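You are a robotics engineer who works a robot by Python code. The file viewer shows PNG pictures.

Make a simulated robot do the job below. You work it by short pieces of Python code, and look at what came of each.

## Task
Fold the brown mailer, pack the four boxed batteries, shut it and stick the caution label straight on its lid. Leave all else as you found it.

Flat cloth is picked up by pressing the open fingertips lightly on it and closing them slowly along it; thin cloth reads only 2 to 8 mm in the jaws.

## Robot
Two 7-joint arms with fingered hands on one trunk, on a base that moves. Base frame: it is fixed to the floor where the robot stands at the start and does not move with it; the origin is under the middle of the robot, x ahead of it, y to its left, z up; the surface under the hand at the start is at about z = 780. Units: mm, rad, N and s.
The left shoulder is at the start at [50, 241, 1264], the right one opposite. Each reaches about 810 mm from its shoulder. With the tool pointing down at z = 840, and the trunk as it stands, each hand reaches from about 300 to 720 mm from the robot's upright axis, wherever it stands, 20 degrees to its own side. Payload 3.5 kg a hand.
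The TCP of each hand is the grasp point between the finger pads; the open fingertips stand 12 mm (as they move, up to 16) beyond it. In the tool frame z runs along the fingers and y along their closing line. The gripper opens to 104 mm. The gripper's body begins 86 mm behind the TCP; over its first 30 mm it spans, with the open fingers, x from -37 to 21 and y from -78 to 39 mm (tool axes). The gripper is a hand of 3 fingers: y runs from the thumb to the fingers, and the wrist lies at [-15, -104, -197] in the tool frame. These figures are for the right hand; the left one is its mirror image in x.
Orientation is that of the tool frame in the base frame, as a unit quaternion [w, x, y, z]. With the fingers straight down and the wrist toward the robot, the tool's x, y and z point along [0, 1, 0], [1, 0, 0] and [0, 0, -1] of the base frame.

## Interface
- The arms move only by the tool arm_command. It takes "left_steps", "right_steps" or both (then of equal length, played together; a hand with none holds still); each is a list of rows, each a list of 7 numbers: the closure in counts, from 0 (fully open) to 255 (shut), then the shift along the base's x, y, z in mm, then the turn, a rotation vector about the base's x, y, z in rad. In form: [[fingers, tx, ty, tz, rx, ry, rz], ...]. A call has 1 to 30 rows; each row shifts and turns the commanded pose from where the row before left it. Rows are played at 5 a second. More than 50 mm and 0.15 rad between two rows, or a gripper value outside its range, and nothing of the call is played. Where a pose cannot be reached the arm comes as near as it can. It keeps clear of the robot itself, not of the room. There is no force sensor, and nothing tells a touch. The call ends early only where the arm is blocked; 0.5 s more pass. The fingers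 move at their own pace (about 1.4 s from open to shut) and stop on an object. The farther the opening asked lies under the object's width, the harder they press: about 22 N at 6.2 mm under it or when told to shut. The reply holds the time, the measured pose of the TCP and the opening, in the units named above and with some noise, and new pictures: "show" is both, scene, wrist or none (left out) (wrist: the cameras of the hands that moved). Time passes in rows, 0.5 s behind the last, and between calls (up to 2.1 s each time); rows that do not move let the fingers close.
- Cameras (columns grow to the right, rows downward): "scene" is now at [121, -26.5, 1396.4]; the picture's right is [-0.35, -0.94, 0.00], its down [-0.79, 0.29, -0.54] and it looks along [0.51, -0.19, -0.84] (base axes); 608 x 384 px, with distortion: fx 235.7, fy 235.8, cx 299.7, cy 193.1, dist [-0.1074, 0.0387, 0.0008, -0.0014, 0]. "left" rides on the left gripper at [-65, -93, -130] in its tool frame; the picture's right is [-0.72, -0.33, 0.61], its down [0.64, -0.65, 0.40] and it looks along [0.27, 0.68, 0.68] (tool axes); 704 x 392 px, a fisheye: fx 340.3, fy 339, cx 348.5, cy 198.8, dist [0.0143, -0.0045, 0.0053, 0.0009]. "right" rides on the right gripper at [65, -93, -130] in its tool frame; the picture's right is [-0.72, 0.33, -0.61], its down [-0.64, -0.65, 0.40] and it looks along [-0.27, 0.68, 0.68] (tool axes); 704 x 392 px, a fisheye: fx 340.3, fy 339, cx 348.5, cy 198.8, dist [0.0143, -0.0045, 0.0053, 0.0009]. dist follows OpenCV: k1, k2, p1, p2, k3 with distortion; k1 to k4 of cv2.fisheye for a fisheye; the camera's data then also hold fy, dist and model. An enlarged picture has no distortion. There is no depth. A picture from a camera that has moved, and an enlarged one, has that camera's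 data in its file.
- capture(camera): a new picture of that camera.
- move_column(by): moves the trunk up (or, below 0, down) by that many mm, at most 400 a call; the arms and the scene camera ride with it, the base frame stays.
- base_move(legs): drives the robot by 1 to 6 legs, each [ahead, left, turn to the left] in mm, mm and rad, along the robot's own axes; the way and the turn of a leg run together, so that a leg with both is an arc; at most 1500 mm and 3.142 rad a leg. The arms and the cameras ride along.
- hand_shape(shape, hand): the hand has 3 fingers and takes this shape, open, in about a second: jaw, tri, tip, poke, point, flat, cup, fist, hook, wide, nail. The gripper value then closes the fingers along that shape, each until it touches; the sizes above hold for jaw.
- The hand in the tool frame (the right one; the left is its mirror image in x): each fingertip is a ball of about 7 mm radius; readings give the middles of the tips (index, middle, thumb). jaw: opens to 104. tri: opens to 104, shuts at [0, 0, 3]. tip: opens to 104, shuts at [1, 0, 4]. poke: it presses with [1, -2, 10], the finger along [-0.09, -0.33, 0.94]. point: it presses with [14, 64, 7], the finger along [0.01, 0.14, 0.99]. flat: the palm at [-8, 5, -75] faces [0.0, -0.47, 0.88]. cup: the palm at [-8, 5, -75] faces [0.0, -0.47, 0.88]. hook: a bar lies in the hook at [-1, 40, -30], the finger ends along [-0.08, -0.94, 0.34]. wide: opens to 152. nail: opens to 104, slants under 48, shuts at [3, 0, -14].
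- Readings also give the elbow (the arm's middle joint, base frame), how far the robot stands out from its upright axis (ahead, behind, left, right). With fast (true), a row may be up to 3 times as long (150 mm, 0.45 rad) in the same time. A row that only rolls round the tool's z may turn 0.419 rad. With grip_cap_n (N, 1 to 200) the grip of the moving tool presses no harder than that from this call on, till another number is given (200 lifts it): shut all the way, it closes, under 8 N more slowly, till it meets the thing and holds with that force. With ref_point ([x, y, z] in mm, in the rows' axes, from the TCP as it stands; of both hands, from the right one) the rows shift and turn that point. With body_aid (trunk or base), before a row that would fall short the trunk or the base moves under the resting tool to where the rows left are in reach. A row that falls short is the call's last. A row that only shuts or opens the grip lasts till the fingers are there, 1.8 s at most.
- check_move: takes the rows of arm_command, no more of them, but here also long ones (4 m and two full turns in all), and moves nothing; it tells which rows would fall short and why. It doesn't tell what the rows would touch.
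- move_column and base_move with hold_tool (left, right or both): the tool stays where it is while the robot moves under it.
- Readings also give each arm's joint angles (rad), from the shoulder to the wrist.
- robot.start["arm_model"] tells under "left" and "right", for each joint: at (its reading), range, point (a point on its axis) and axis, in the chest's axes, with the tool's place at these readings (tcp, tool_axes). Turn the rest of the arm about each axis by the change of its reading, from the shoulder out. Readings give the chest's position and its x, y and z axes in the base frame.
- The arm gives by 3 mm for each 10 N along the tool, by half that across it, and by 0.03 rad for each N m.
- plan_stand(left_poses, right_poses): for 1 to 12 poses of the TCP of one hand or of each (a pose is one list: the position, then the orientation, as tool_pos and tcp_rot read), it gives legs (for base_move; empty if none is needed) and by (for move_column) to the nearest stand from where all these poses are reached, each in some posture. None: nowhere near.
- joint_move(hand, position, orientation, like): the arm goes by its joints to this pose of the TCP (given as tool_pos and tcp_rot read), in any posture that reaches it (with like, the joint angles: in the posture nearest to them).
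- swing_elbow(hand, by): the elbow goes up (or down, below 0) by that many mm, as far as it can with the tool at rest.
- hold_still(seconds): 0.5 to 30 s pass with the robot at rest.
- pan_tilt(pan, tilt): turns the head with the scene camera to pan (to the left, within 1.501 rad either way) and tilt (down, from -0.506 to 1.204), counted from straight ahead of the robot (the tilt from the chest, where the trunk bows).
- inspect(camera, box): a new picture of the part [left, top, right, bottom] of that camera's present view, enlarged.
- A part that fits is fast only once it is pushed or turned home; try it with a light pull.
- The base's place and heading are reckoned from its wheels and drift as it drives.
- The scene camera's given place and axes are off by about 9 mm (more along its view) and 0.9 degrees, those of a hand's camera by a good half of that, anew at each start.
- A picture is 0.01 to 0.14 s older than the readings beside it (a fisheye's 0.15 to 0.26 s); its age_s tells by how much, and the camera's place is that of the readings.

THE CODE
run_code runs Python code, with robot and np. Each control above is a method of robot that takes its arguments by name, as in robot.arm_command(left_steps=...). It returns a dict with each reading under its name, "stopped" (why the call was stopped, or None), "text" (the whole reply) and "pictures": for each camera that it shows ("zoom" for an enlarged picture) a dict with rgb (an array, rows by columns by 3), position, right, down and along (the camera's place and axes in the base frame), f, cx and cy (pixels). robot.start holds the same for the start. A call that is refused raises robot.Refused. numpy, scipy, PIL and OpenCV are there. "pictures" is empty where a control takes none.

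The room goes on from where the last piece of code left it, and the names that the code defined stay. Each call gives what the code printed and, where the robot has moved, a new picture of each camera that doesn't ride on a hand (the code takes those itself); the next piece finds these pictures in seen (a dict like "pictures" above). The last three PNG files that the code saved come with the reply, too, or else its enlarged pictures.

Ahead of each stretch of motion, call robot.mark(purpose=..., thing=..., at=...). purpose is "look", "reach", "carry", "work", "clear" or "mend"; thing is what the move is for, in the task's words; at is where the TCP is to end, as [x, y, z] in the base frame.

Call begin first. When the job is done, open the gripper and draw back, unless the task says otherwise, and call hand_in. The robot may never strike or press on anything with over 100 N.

Request:
begin()

```text
The code runs in /workdir/runs/start0.
time_s: 0.0
left_tool_pos: [404.9, 61.2, 995.3]
left_tcp_rot: [0.0, 0.707, 0.707, 0.0]
left_opening: 103.6
left_shape: jaw
left_fingertips: [[-7.0, 57.9, 3.1], [10.4, 59.6, 4.1], [-0.6, -59.3, 2.3]]
left_joint angles: [0.424, -0.021, -0.651, 2.227, -0.218, -1.984, 0.536]
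left_elbow: [170.8, 219.7, 990.9]
right_tool_pos: [456.8, -369.8, 1002.8]
right_tcp_rot: [0.0, 0.708, 0.707, 0.0]
right_opening: 103.7
right_shape: jaw
right_fingertips: [[4.9, 58.3, 3.3], [-11.3, 59.1, 4.1], [0.3, -59.1, 2.4]]
right_joint angles: [0.284, 0.716, 0.098, 2.096, 0.682, -1.592, 0.269]
right_elbow: [122.3, -439.1, 1047.6]
trunk travel left (down, up): [-360.0, 394.0]
robot x, y, heading: [0.8, -2.2, -0.001]
stands out: [532.0, 240.0, 303.0, 513.0]
chest position: [30.6, 0.6, 1265.8]
chest axes: [[0.9964, 0.0, -0.0846], [0.0, 1.0, 0.0], [0.0846, 0.0, 0.9964]]
head pan, tilt: [-0.354, 1.002]
at 0 s; pictures: scene
```

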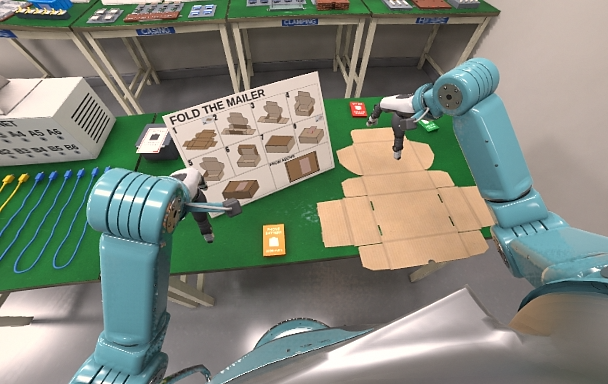

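```python
import json
print(robot.start.keys())
print(robot.start['text'] if 'text' in robot.start else '')
print(json.dumps(robot.start['arm_model'], default=lambda o: o.tolist())[:4000])
r=robot.inspect(camera='scene', box=[150,60,350,220])
r=robot.inspect(camera='scene', box=[300,90,520,290])
print({k:(v if k!='rgb' else v.shape) for k,v in r['pictures']['zoom'].items()})
```

```text
dict_keys(['stopped', 'text', 'time_s', 'left_tool_pos', 'left_tcp_rot', 'left_opening', 'left_shape', 'left_fingertips', 'left_joint angles', 'left_elbow', 'right_tool_pos', 'right_tcp_rot', 'right_opening', 'right_shape', 'right_fingertips', 'right_joint angles', 'right_elbow', 'trunk travel left (down, up)', 'robot x, y, heading', 'stands out', 'chest position', 'chest axes', 'head pan, tilt', 'pictures', 'arm_model'])
time_s: 0.0
left_tool_pos: [404.9, 61.2, 995.3]
left_tcp_rot: [0.0, 0.707, 0.707, 0.0]
left_opening: 103.6
left_shape: jaw
left_fingertips: [[-7.0, 57.9, 3.1], [10.4, 59.6, 4.1], [-0.6, -59.3, 2.3]]
left_joint angles: [0.424, -0.021, -0.651, 2.227, -0.218, -1.984, 0.536]
left_elbow: [170.8, 219.7, 990.9]
right_tool_pos: [456.8, -369.8, 1002.8]
right_tcp_rot: [0.0, 0.708, 0.707, 0.0]
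right_opening: 103.7
right_shape: jaw
right_fingertips: [[4.9, 58.3, 3.3], [-11.3, 59.1, 4.1], [0.3, -59.1, 2.4]]
right_joint angles: [0.284, 0.716, 0.098, 2.096, 0.682, -1.592, 0.269]
right_elbow: [122.3, -439.1, 1047.6]
trunk travel left (down, up): [-360.0, 394.0]
robot x, y, heading: [0.8, -2.2, -0.001]
stands out: [532.0, 240.0, 303.0, 513.0]
chest position: [30.6, 0.6, 1265.8]
chest axes: [[0.9964, 0.0, -0.0846], [0.0, 1.0, 0.0], [0.0846, 0.0, 0.9964]]
head pan, tilt: [-0.354, 1.002]
{"left": {"at": [0.42412, -0.02112, -0.65118, 2.22687, -0.21886, -1.98357, 0.53512], "range": [[-1.15192, 2.96706], [-0.40143, 2.56563], [-2.56563, 2.56563], [0.03491, 2.51327], [-2.86234, 2.86234], [-2.00713, 2.00713], [-3.00197, 3.00197]], "point": [[20.0, 173.5, 0.0], [20.0, 240.5, 0.0], [57.2, 238.6, -82.4], [164.8, 216.7, -265.1], [215.2, 164.0, -206.4], [275.6, 75.5, -50.3], [312.3, 75.5, -91.3]], "axis": [[0.0, -1.0, 0.0], [0.9114, 0.0, 0.4115], [-0.4115, 0.0211, 0.9112], [-0.5593, -0.7952, -0.2341], [-0.3192, 0.4673, -0.8245], [-0.3799, -0.8601, -0.3404], [-0.6672, -0.0002, 0.7449]], "slides": [false, false, false, false, false, false, false], "tcp": [396.4, 60.5, -238.1], "tool_axes": [[0.0, 1.0, 0.0002], [0.9964, 0.0, 0.0846], [0.0846, 0.0002, -0.9964]]}, "right": {"at": [0.28536, 0.71593, 0.09721, 2.09562, 0.68295, -1.59122, 0.26826], "range": [[-1.15192, 2.96706], [-0.40143, 2.56563], [-2.56563, 2.56563], [0.03491, 2.51327], [-2.86234, 2.86234], [-2.00713, 2.00713], [-3.00197, 3.00197]], "point": [[20.0, -173.5, 0.0], [20.0, -240.5, 0.0], [39.2, -299.9, -65.5], [111.0, -440.6, -208.6], [192.5, -434.3, -163.0], [325.9, -384.1, -38.4], [362.6, -384.1, -79.4]], "axis": [[0.0, -1.0, 0.0], [-0.9596, 0.0, -0.2815], [0.2124, -0.6563, -0.724], [-0.2771, -0.751, 0.5994], [0.7046, 0.2654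, 0.6581], [0.1974, -0.9641, 0.1775], [0.6671, -0.0006, -0.745]], "slides": [false, false, false, false, false, false, false], "tcp": [446.6, -369.1, -226.1], "tool_axes": [[0.0001, 1.0, -0.0007], [0.9964, 0.0, 0.0845], [0.0845, -0.0007, -0.9964]]}}
{'position': array([ 121. ,  -26.5, 1396.4]), 'right': array([-0.3463, -0.9381,  0.    ]), 'down': array([-0.7901,  0.2917, -0.5391]), 'along': array([ 0.5057, -0.1867, -0.8423]), 'f': 418.1, 'cx': 91.6, 'cy': 198.5, 'age_s': 0.098, 'rgb': (384, 608, 3)}
at 0 s; pictures: 002_zoom.png, 003_zoom.png
```

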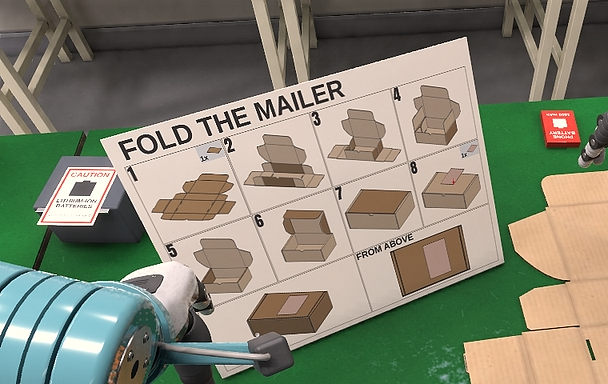

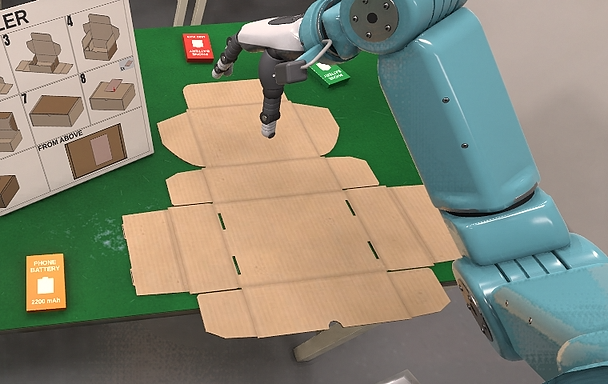

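```python
from PIL import Image
import cv2
def save(p,name,scale=1):
    im=Image.fromarray(p['rgb'] if isinstance(p,dict) else p)
    if scale!=1: im=im.resize((int(im.width*scale),int(im.height*scale)),Image.LANCZOS)
    im.save(name)
def zoom(cam,box):
    return robot.inspect(camera=cam,box=box)['pictures']['zoom']
a=zoom('scene',[170,100,270,163]); b=zoom('scene',[240,80,340,143]); c=zoom('scene',[185,140,285,203]); d=zoom('scene',[245,120,345,183])
save(a,'a.png',2);save(b,'b.png',2)
save(np.vstack([c['rgb'],d['rgb']]),'c.png',1.6)
```

```text
at 0 s; pictures: a.png, b.png, c.png
```

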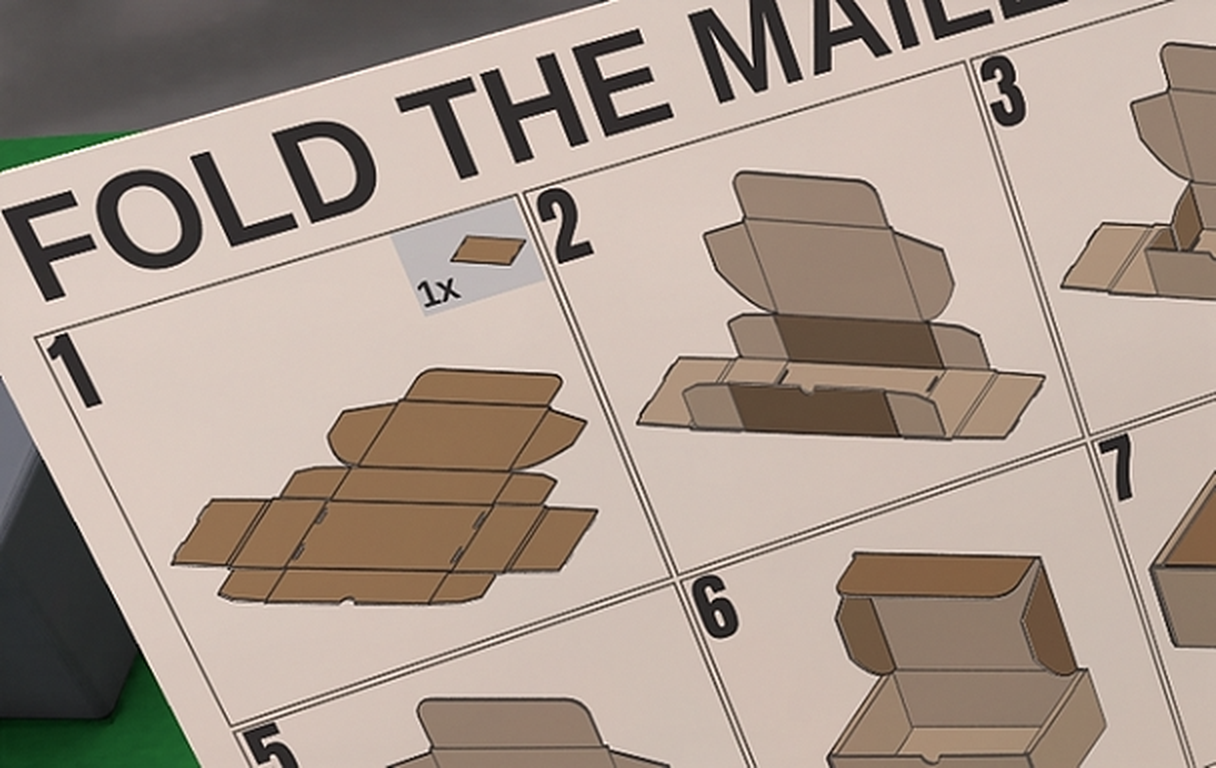

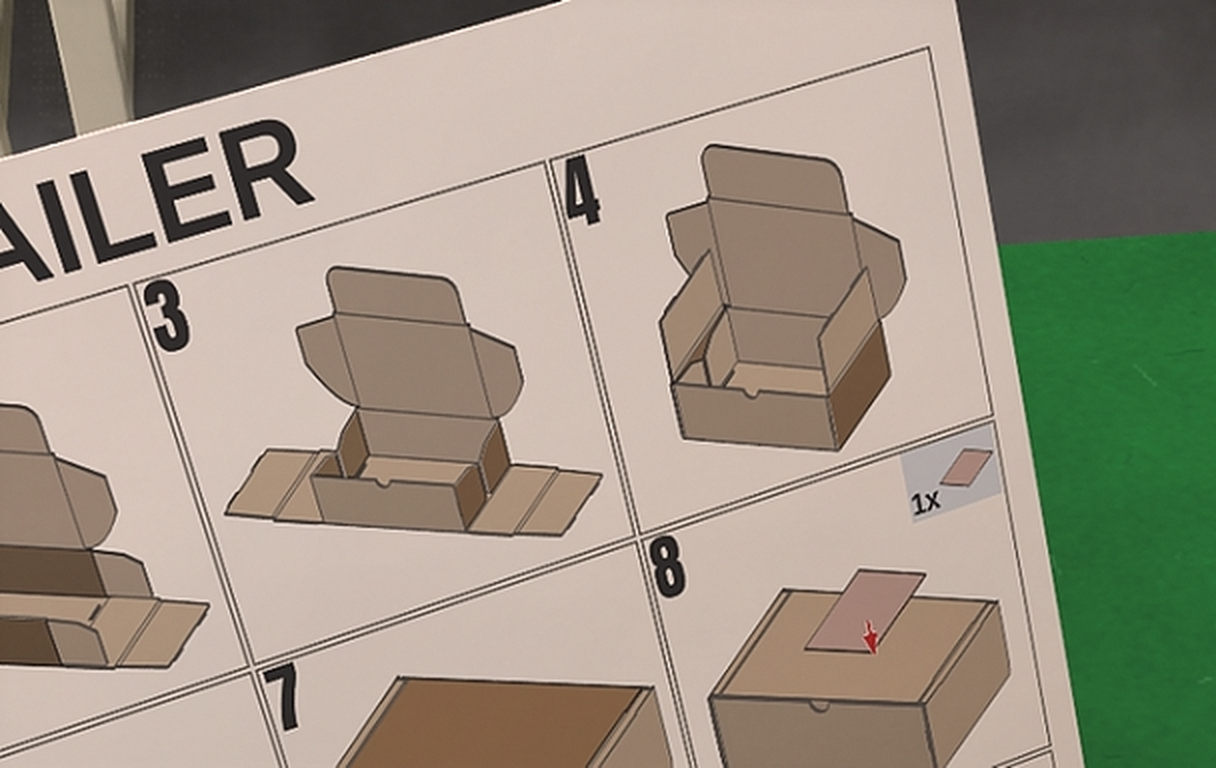

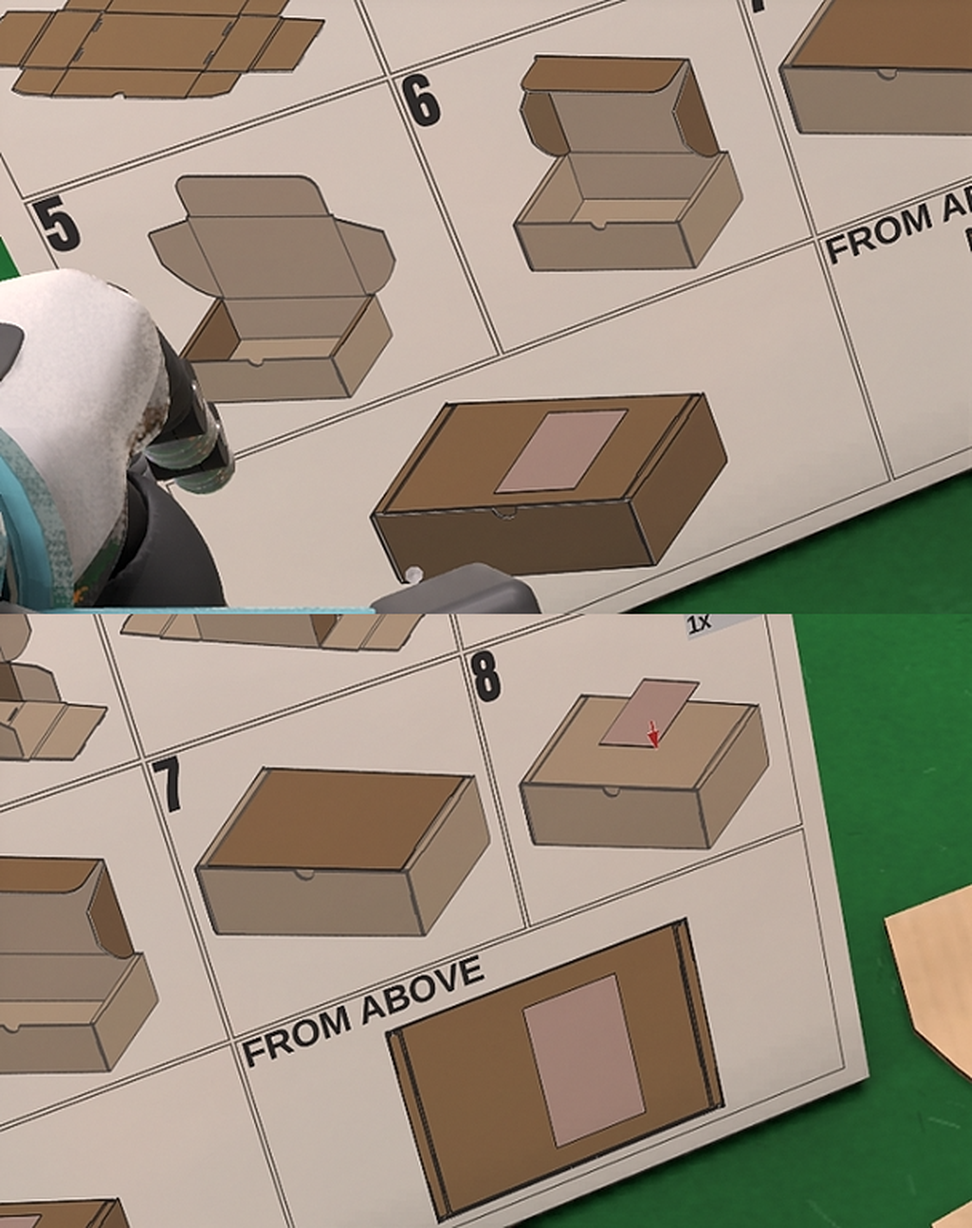

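```python
S=robot.capture(camera='scene')['pictures']['scene']
L=robot.capture(camera='left')['pictures']['left']
R=robot.capture(camera='right')['pictures']['right']
print({k:(v if k!='rgb' else v.shape) for k,v in S.items()})
print({k:(v if k!='rgb' else v.shape) for k,v in R.items()})
save(S,'a.png',2.2);save(L,'b.png',1.8);save(R,'c.png',1.8)
```

```text
{'position': array([ 121. ,  -26.5, 1396.4]), 'right': array([-0.3463, -0.9381,  0.    ]), 'down': array([-0.7901,  0.2917, -0.5391]), 'along': array([ 0.5057, -0.1867, -0.8423]), 'f': 235.7, 'cx': 299.7, 'cy': 193.1, 'fy': 235.8, 'dist': array([-0.1074,  0.0387,  0.0008, -0.0014,  0.    ]), 'model': 'radial', 'age_s': 0.098, 'rgb': (384, 608, 3)}
{'position': array([ 363.1, -304. , 1131.1]), 'right': array([ 0.3273, -0.7195,  0.6125]), 'down': array([-0.6521, -0.6411, -0.4046]), 'along': array([ 0.6838, -0.267 , -0.679 ]), 'f': 340.3, 'cx': 348.5, 'cy': 198.8, 'fy': 339.0, 'dist': array([ 0.0143, -0.0045,  0.0053,  0.0009]), 'model': 'fisheye', 'age_s': 0.192, 'rgb': (392, 704, 3)}
at 0 s; pictures: a.png, b.png, c.png
```

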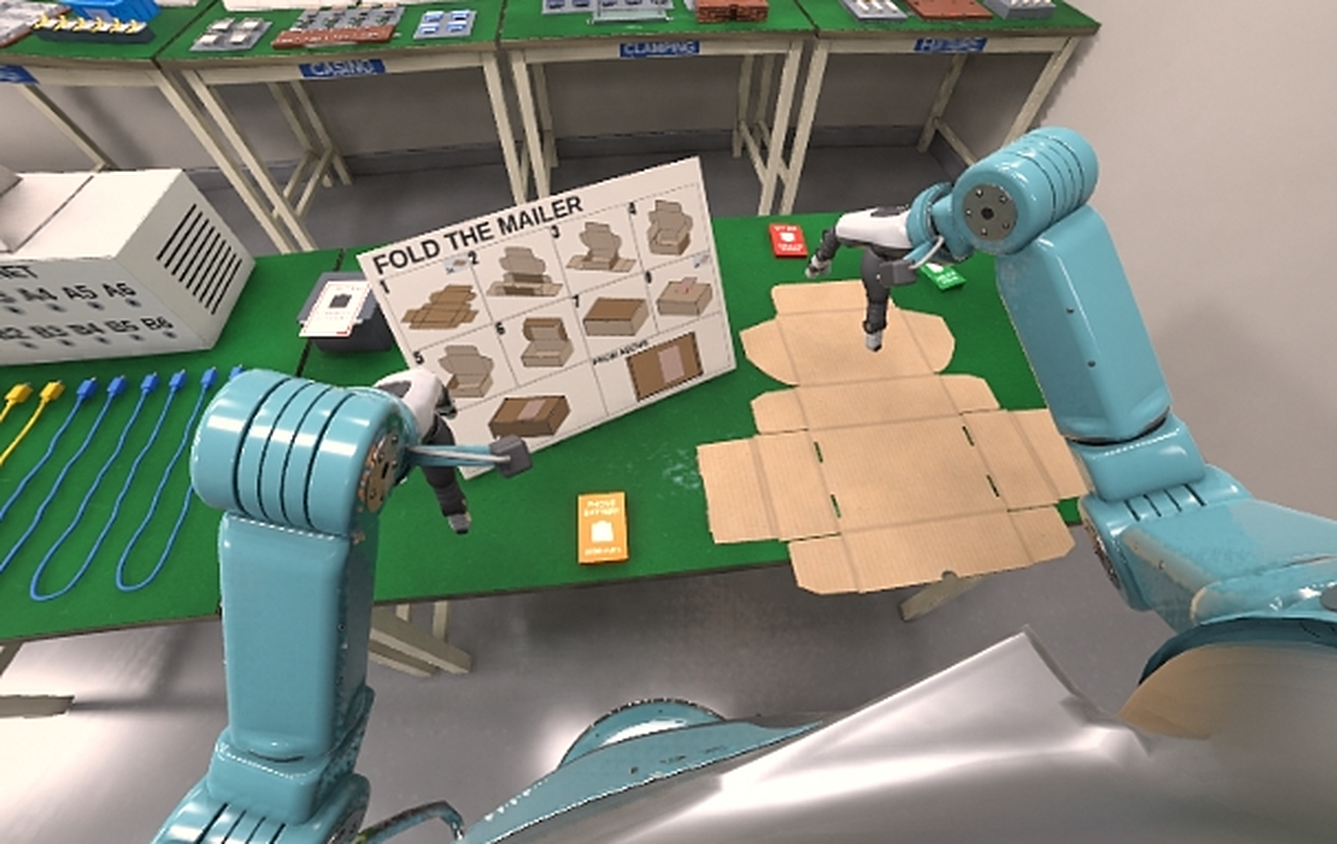

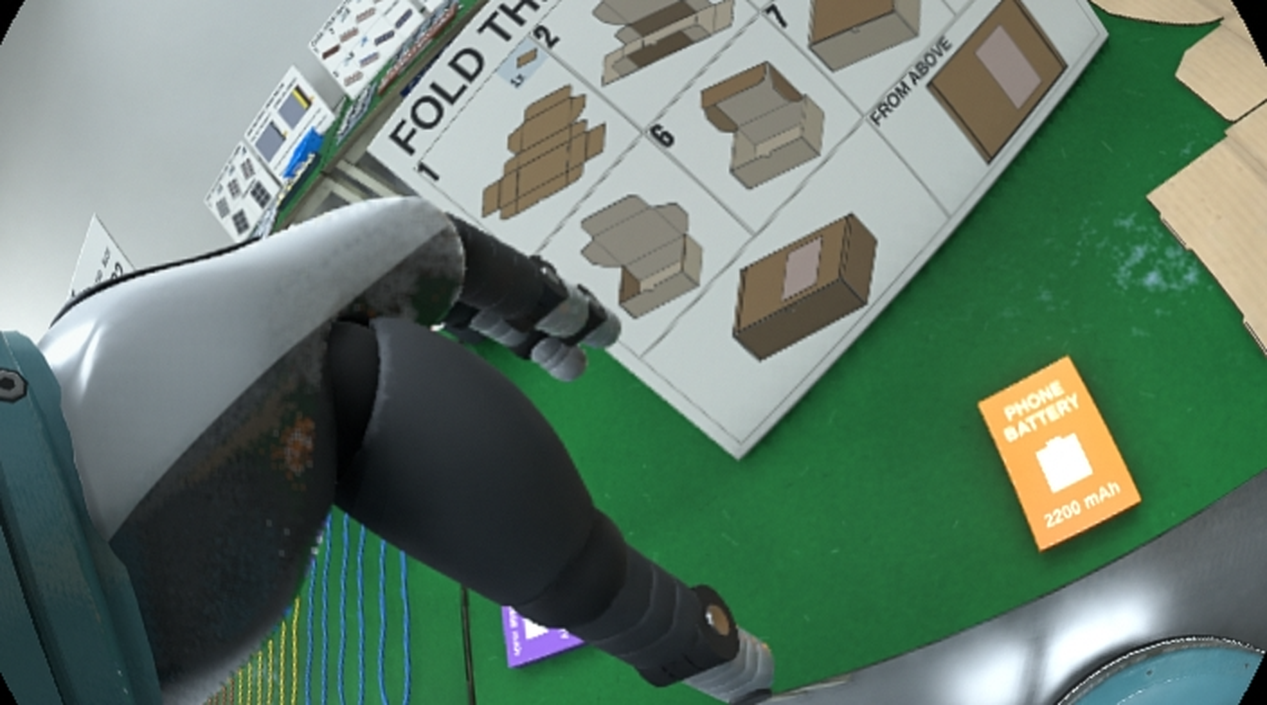

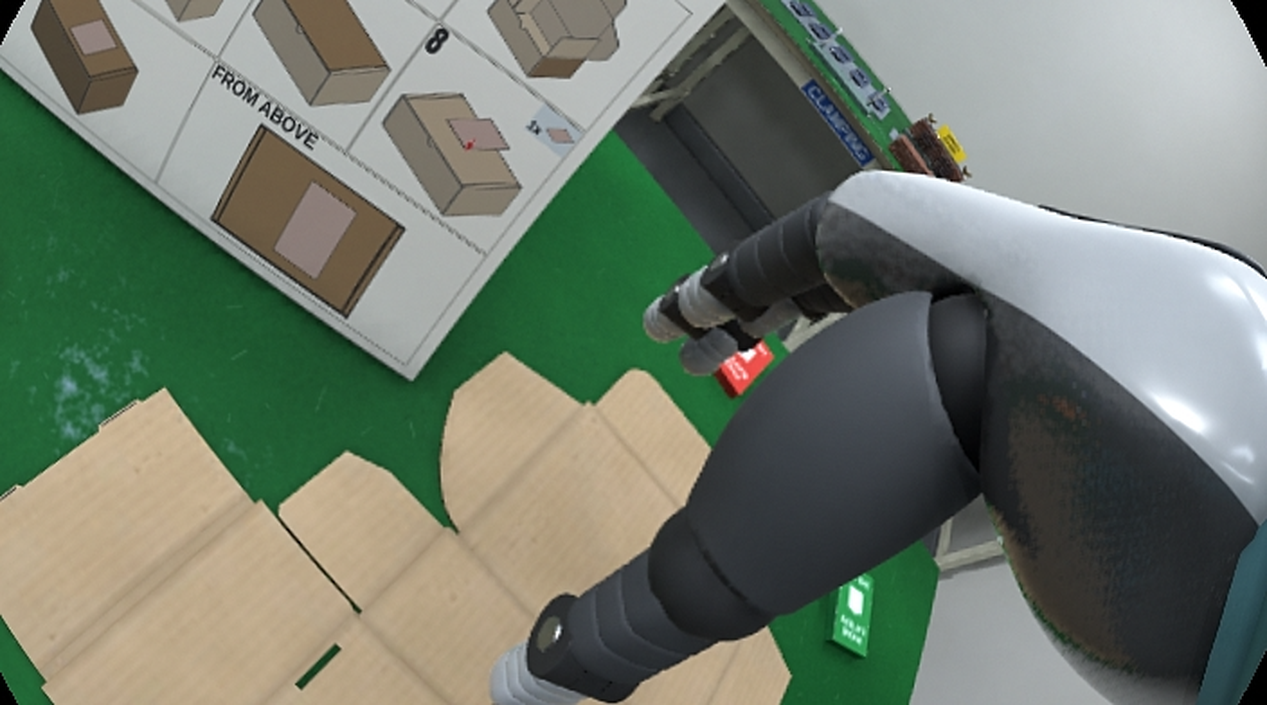

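```python
from scipy.spatial.transform import Rotation as Rot
from PIL import ImageDraw
def camR(p): return np.array([p['right'],p['down'],p['along']],float)
def proj(p,P):
    P=np.atleast_2d(np.array(P,float)); c=(P-p['position'])@camR(p).T
    fy=p.get('fy',p['f']); m=p.get('model',None)
    if m=='fisheye':
        r=np.hypot(c[:,0],c[:,1])+1e-9; th=np.arctan2(r,c[:,2]); k=p['dist']
        td=th*(1+k[0]*th**2+k[1]*th**4+k[2]*th**6+k[3]*th**8)
        x=c[:,0]/r*td; y=c[:,1]/r*td
    else:
        z=np.maximum(c[:,2],1e-3)
        x=c[:,0]/z; y=c[:,1]/z
        if m=='radial':
            k1,k2,p1,p2,k3=p['dist']; r2=x*x+y*y; s=1+k1*r2+k2*r2**2+k3*r2**3
            x,y=x*s+2*p1*x*y+p2*(r2+2*x*x), y*s+p1*(r2+2*y*y)+2*p2*x*y
    return np.stack([p['cx']+p['f']*x,p['cy']+fy*y],1)
def ray(p,uv):
    fy=p.get('fy',p['f']); m=p.get('model',None)
    x=(uv[0]-p['cx'])/p['f']; y=(uv[1]-p['cy'])/fy
    if m=='fisheye':
        td=np.hypot(x,y)+1e-12; th=td; k=p['dist']
        for i in range(30): th=td/(1+k[0]*th**2+k[1]*th**4+k[2]*th**6+k[3]*th**8)
        d=np.array([x/td*np.sin(th),y/td*np.sin(th),np.cos(th)])
    elif m=='radial':
        k1,k2,p1,p2,k3=p['dist']; x0,y0=x,y
        for i in range(50):
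            r2=x*x+y*y; s=1+k1*r2+k2*r2**2+k3*r2**3
            x,y=(x0-(2*p1*x*y+p2*(r2+2*x*x)))/s,(y0-(p1*(r2+2*y*y)+2*p2*x*y))/s
        d=np.array([x,y,1.])
    else: d=np.array([x,y,1.])
    d=d@camR(p); return d/np.linalg.norm(d)
def onz(p,uv,z):
    d=ray(p,uv); return p['position']+d*(z-p['position'][2])/d[2]
def tri(obs):
    A=np.zeros((3,3));b=np.zeros(3)
    for p,uv in obs:
        d=ray(p,uv);M=np.eye(3)-np.outer(d,d);A+=M;b+=M@p['position']
    X=np.linalg.solve(A,b)
    return X,[float(np.linalg.norm(np.cross(X-p['position'],ray(p,uv)))) for p,uv in obs]
def ortho(p,z,xr,yr,s=2,grid=50):
    # picture: up=+x, left=+y
    W=int((yr[1]-yr[0])*s);H=int((xr[1]-xr[0])*s)
    u,v=np.meshgrid(np.arange(W),np.arange(H))
    P=np.stack([xr[1]-v/s,yr[1]-u/s,np.full(u.shape,z)],-1).reshape(-1,3)
    uv=proj(p,P).reshape(H,W,2).astype(np.float32)
    im=cv2.remap(p['rgb'],uv[...,0],uv[...,1],cv2.INTER_CUBIC)
    if grid:
        I=Image.fromarray(im);D=ImageDraw.Draw(I,'RGBA')
        for x in np.arange(np.ceil(xr[0]/grid)*grid,xr[1],grid):
            D.line([(0,(xr[1]-x)*s),(W,(xr[1]-x)*s)],fill=(0,255,255,70));D.text((2,(xr[1]-x)*s),str(int(x)),fill=(255,255,0))
        for y in np.arange(np.ceil(yr[0]/grid)*grid,yr[1],grid):
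            D.line([((yr[1]-y)*s,0),((yr[1]-y)*s,H)],fill=(0,255,255,70));D.text(((yr[1]-y)*s+2,2),str(int(y)),fill=(255,255,0))
        im=np.array(I)
    return im
Z0=zoom('scene',[300,90,520,290])
S0,L0,R0=S,L,R
save(ortho(S,780,(50,900),(-800,400),1.1),'a.png')
save(ortho(Z0,782,(80,800),(-750,-50),1.6),'b.png')
save(ortho(R,782,(80,800),(-750,-50),1.6),'c.png')
```

```text
at 0 s; pictures: a.png, b.png, c.png
```

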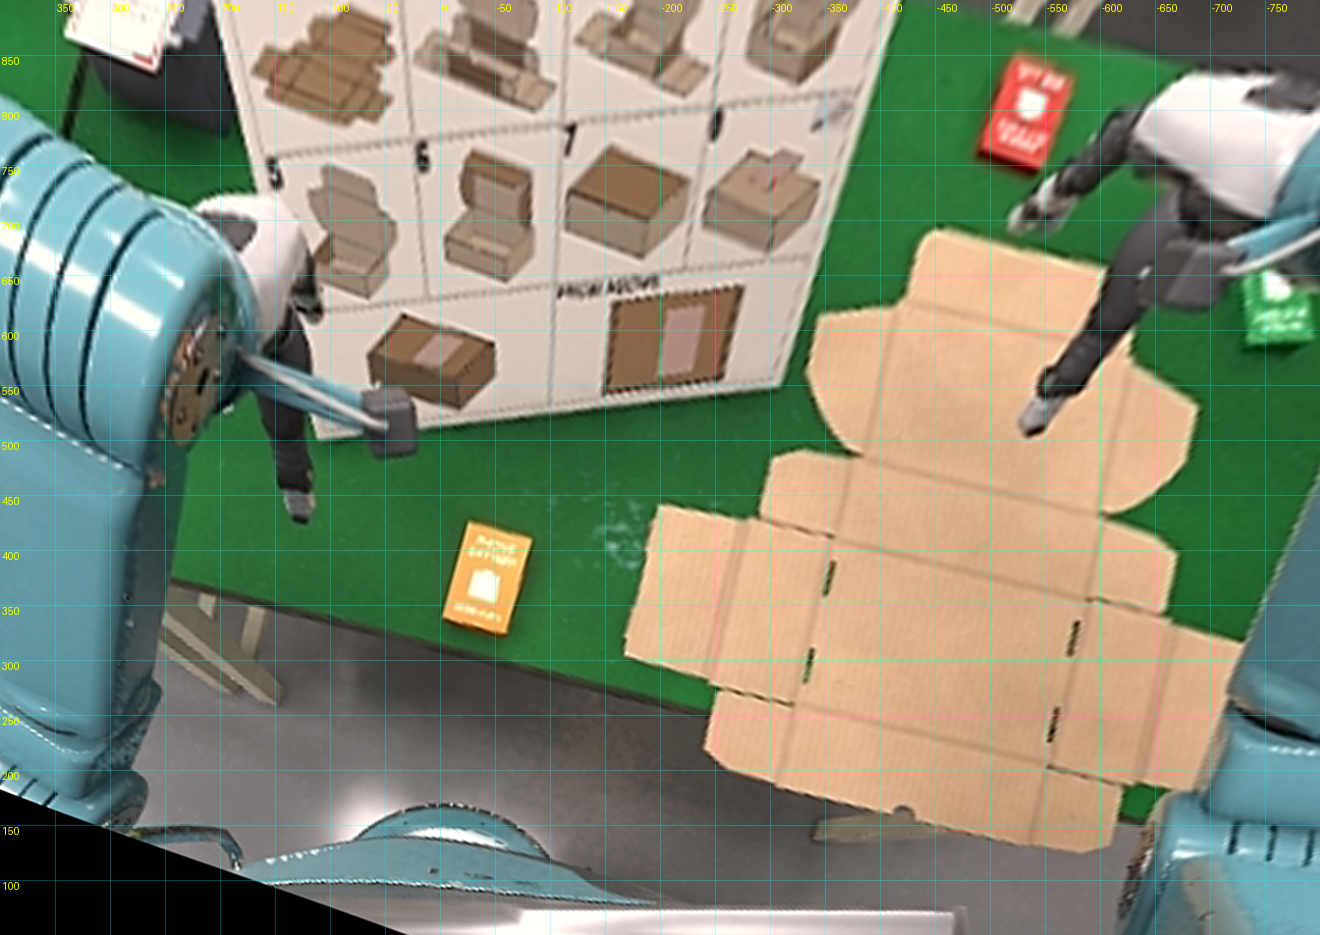

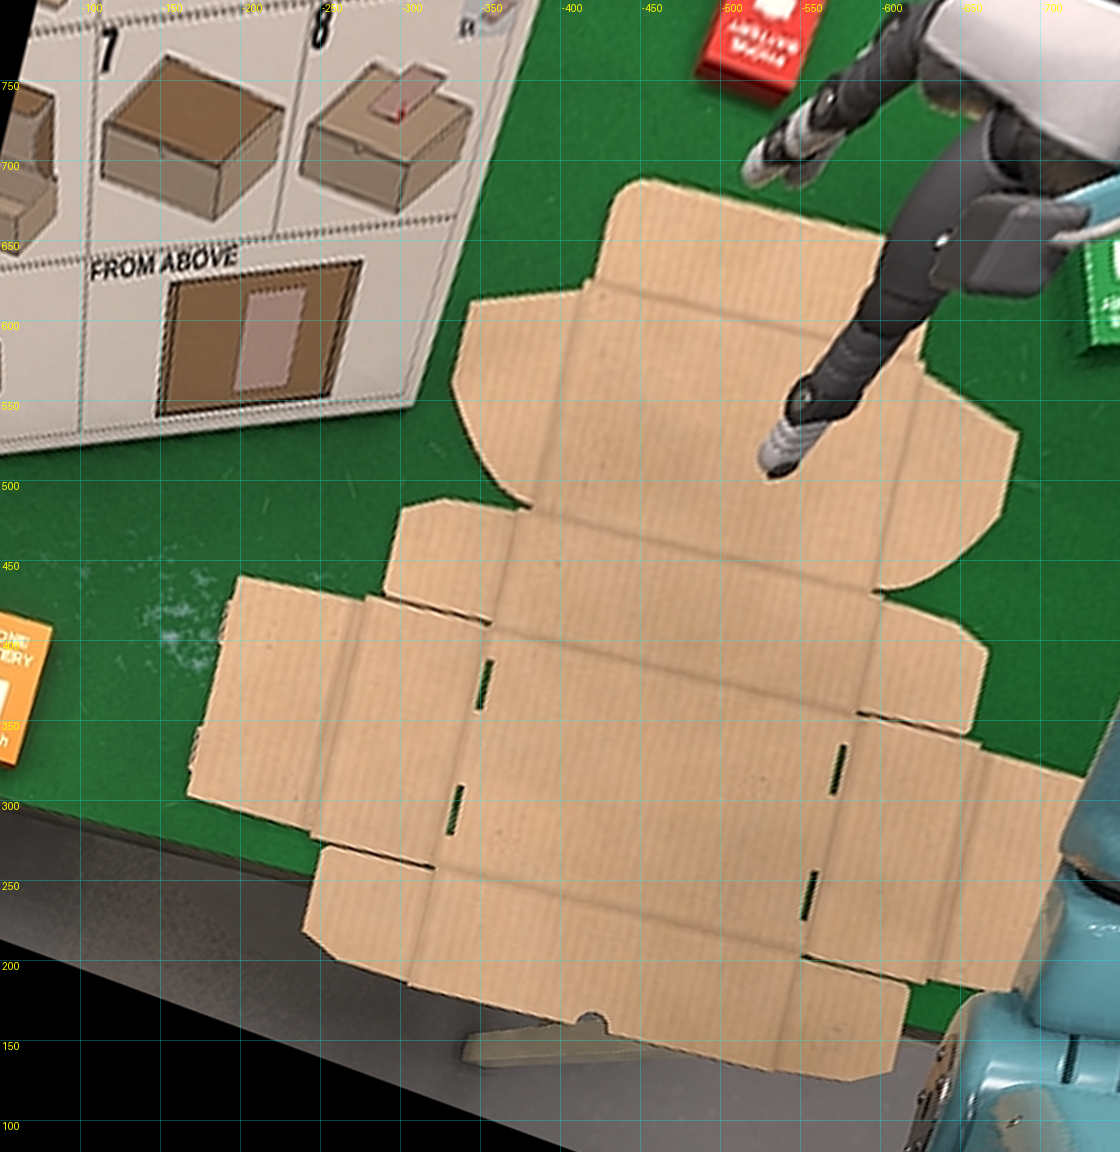

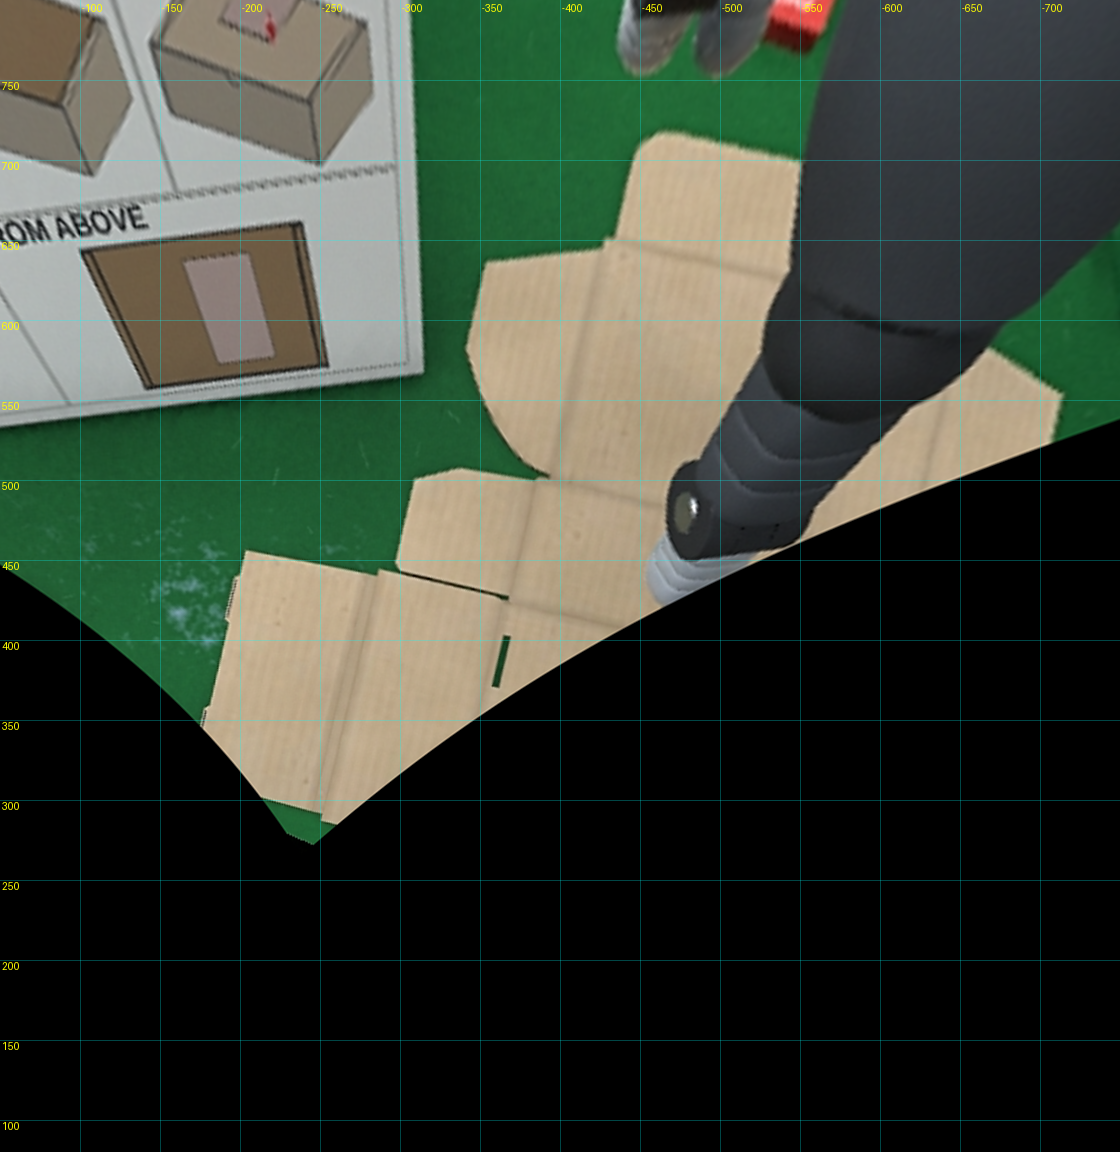

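```python
Za=zoom('scene',[345,92,447,168]); Zb=zoom('scene',[160,180,262,250]); Zc=zoom('scene',[115,110,205,175]); Zd=zoom('scene',[400,0,608,384])
st=robot.start
def Rq(q): return Rot.from_quat([q[1],q[2],q[3],q[0]]).as_matrix()
def tips(st,h): return np.array(st[h+'_tool_pos'])+np.array(st[h+'_fingertips'])@Rq(st[h+'_tcp_rot']).T
def mark(p,pts,scale=2,col=(255,0,0),r=3):
    I=Image.fromarray(p['rgb']).resize((int(p['rgb'].shape[1]*scale),int(p['rgb'].shape[0]*scale)),Image.LANCZOS);D=ImageDraw.Draw(I)
    if len(pts):
      for i,(u,v) in enumerate(proj(p,pts)):
        u=(u+.5)*scale-.5;v=(v+.5)*scale-.5
        D.ellipse([u-r,v-r,u+r,v+r],outline=col);D.text((u+4,v+2),str(i),fill=col)
    return np.array(I)
save(np.vstack([mark(Za,tips(st,'right'),1.7),mark(Zb,tips(st,'left'),1.7)]),'a.png')
save(Zc,'b.png',2);save(Zd,'c.png',2)
```

```text
at 0 s; pictures: a.png, b.png, c.png
```

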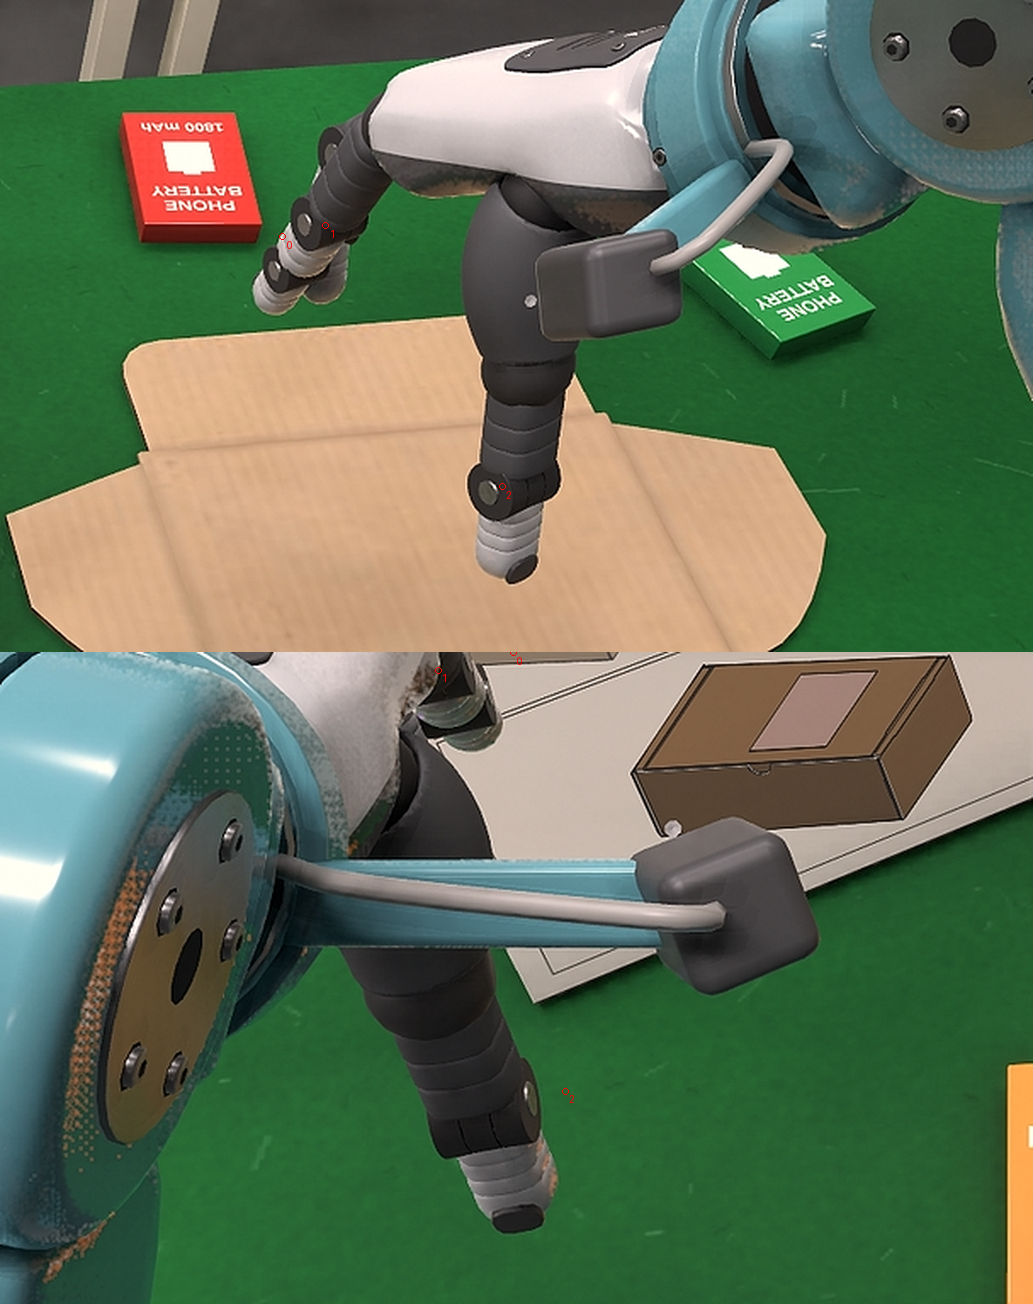

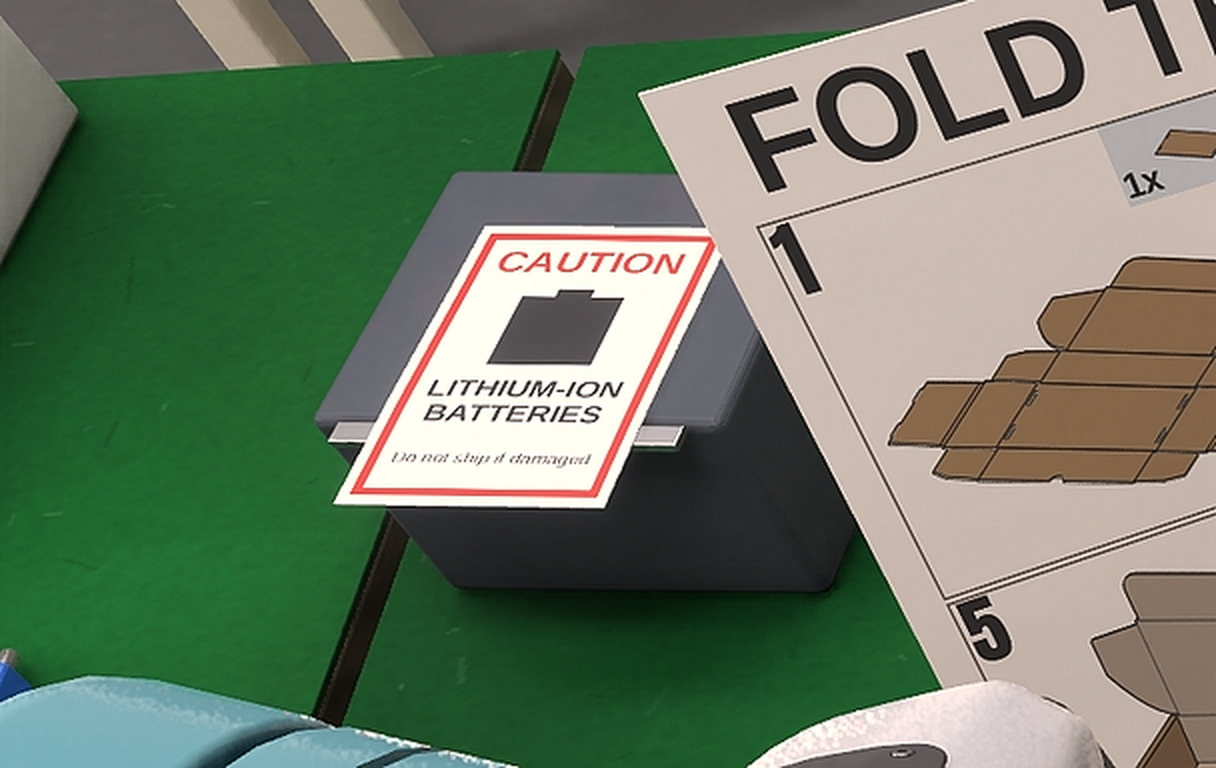

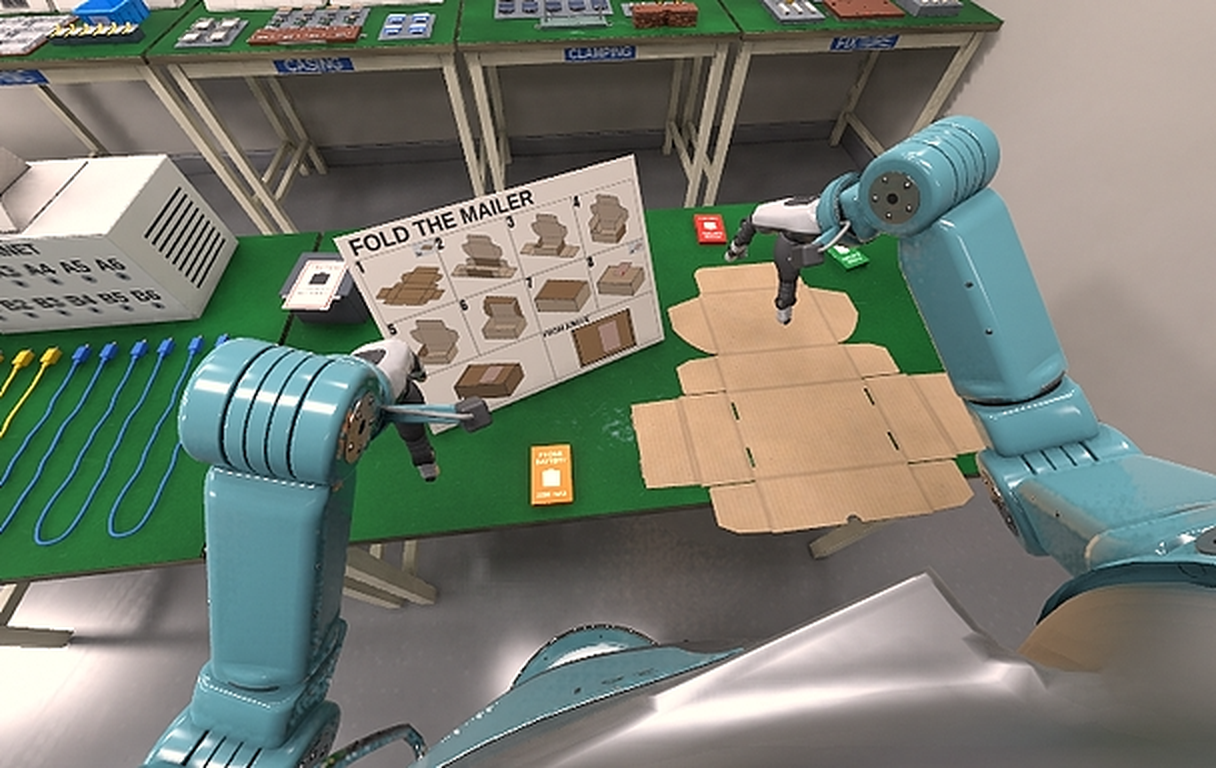

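```python
save(mark(L0,tips(st,'left'),1.9),'a.png');save(mark(R0,tips(st,'right'),1.9),'b.png')
print(proj(Za,[R0['position']])*1.7, proj(Zb,[L0['position']])*1.7+[0,652])
print(proj(Za,tips(st,'right'))*1.7, proj(Zb,tips(st,'left'))*1.7+[0,652])
for k in ['position','f','cx','cy']: print(Za[k],Zb[k])
save(np.hstack([ortho(L0,782,(250,700),(-450,250),1.2),ortho(S0,782,(250,700),(-450,250),1.2)]),'c.png')
```

```text
[[546.22555909 243.50108443]] [[762.11081703 782.70275536]]
[[282.52550216 236.39243256]
 [325.31234918 225.25238145]
 [502.01183193 486.23017886]] [[ 512.70388089  652.23121529]
 [ 438.00124979  670.07164179]
 [ 564.89904426 1090.98362708]]
[ 121.   -26.5 1396.4] [ 121.   -26.5 1396.4]
1104.9 1246.2
-169.0 787.0
502.2 71.7
at 0 s; pictures: a.png, b.png, c.png
```

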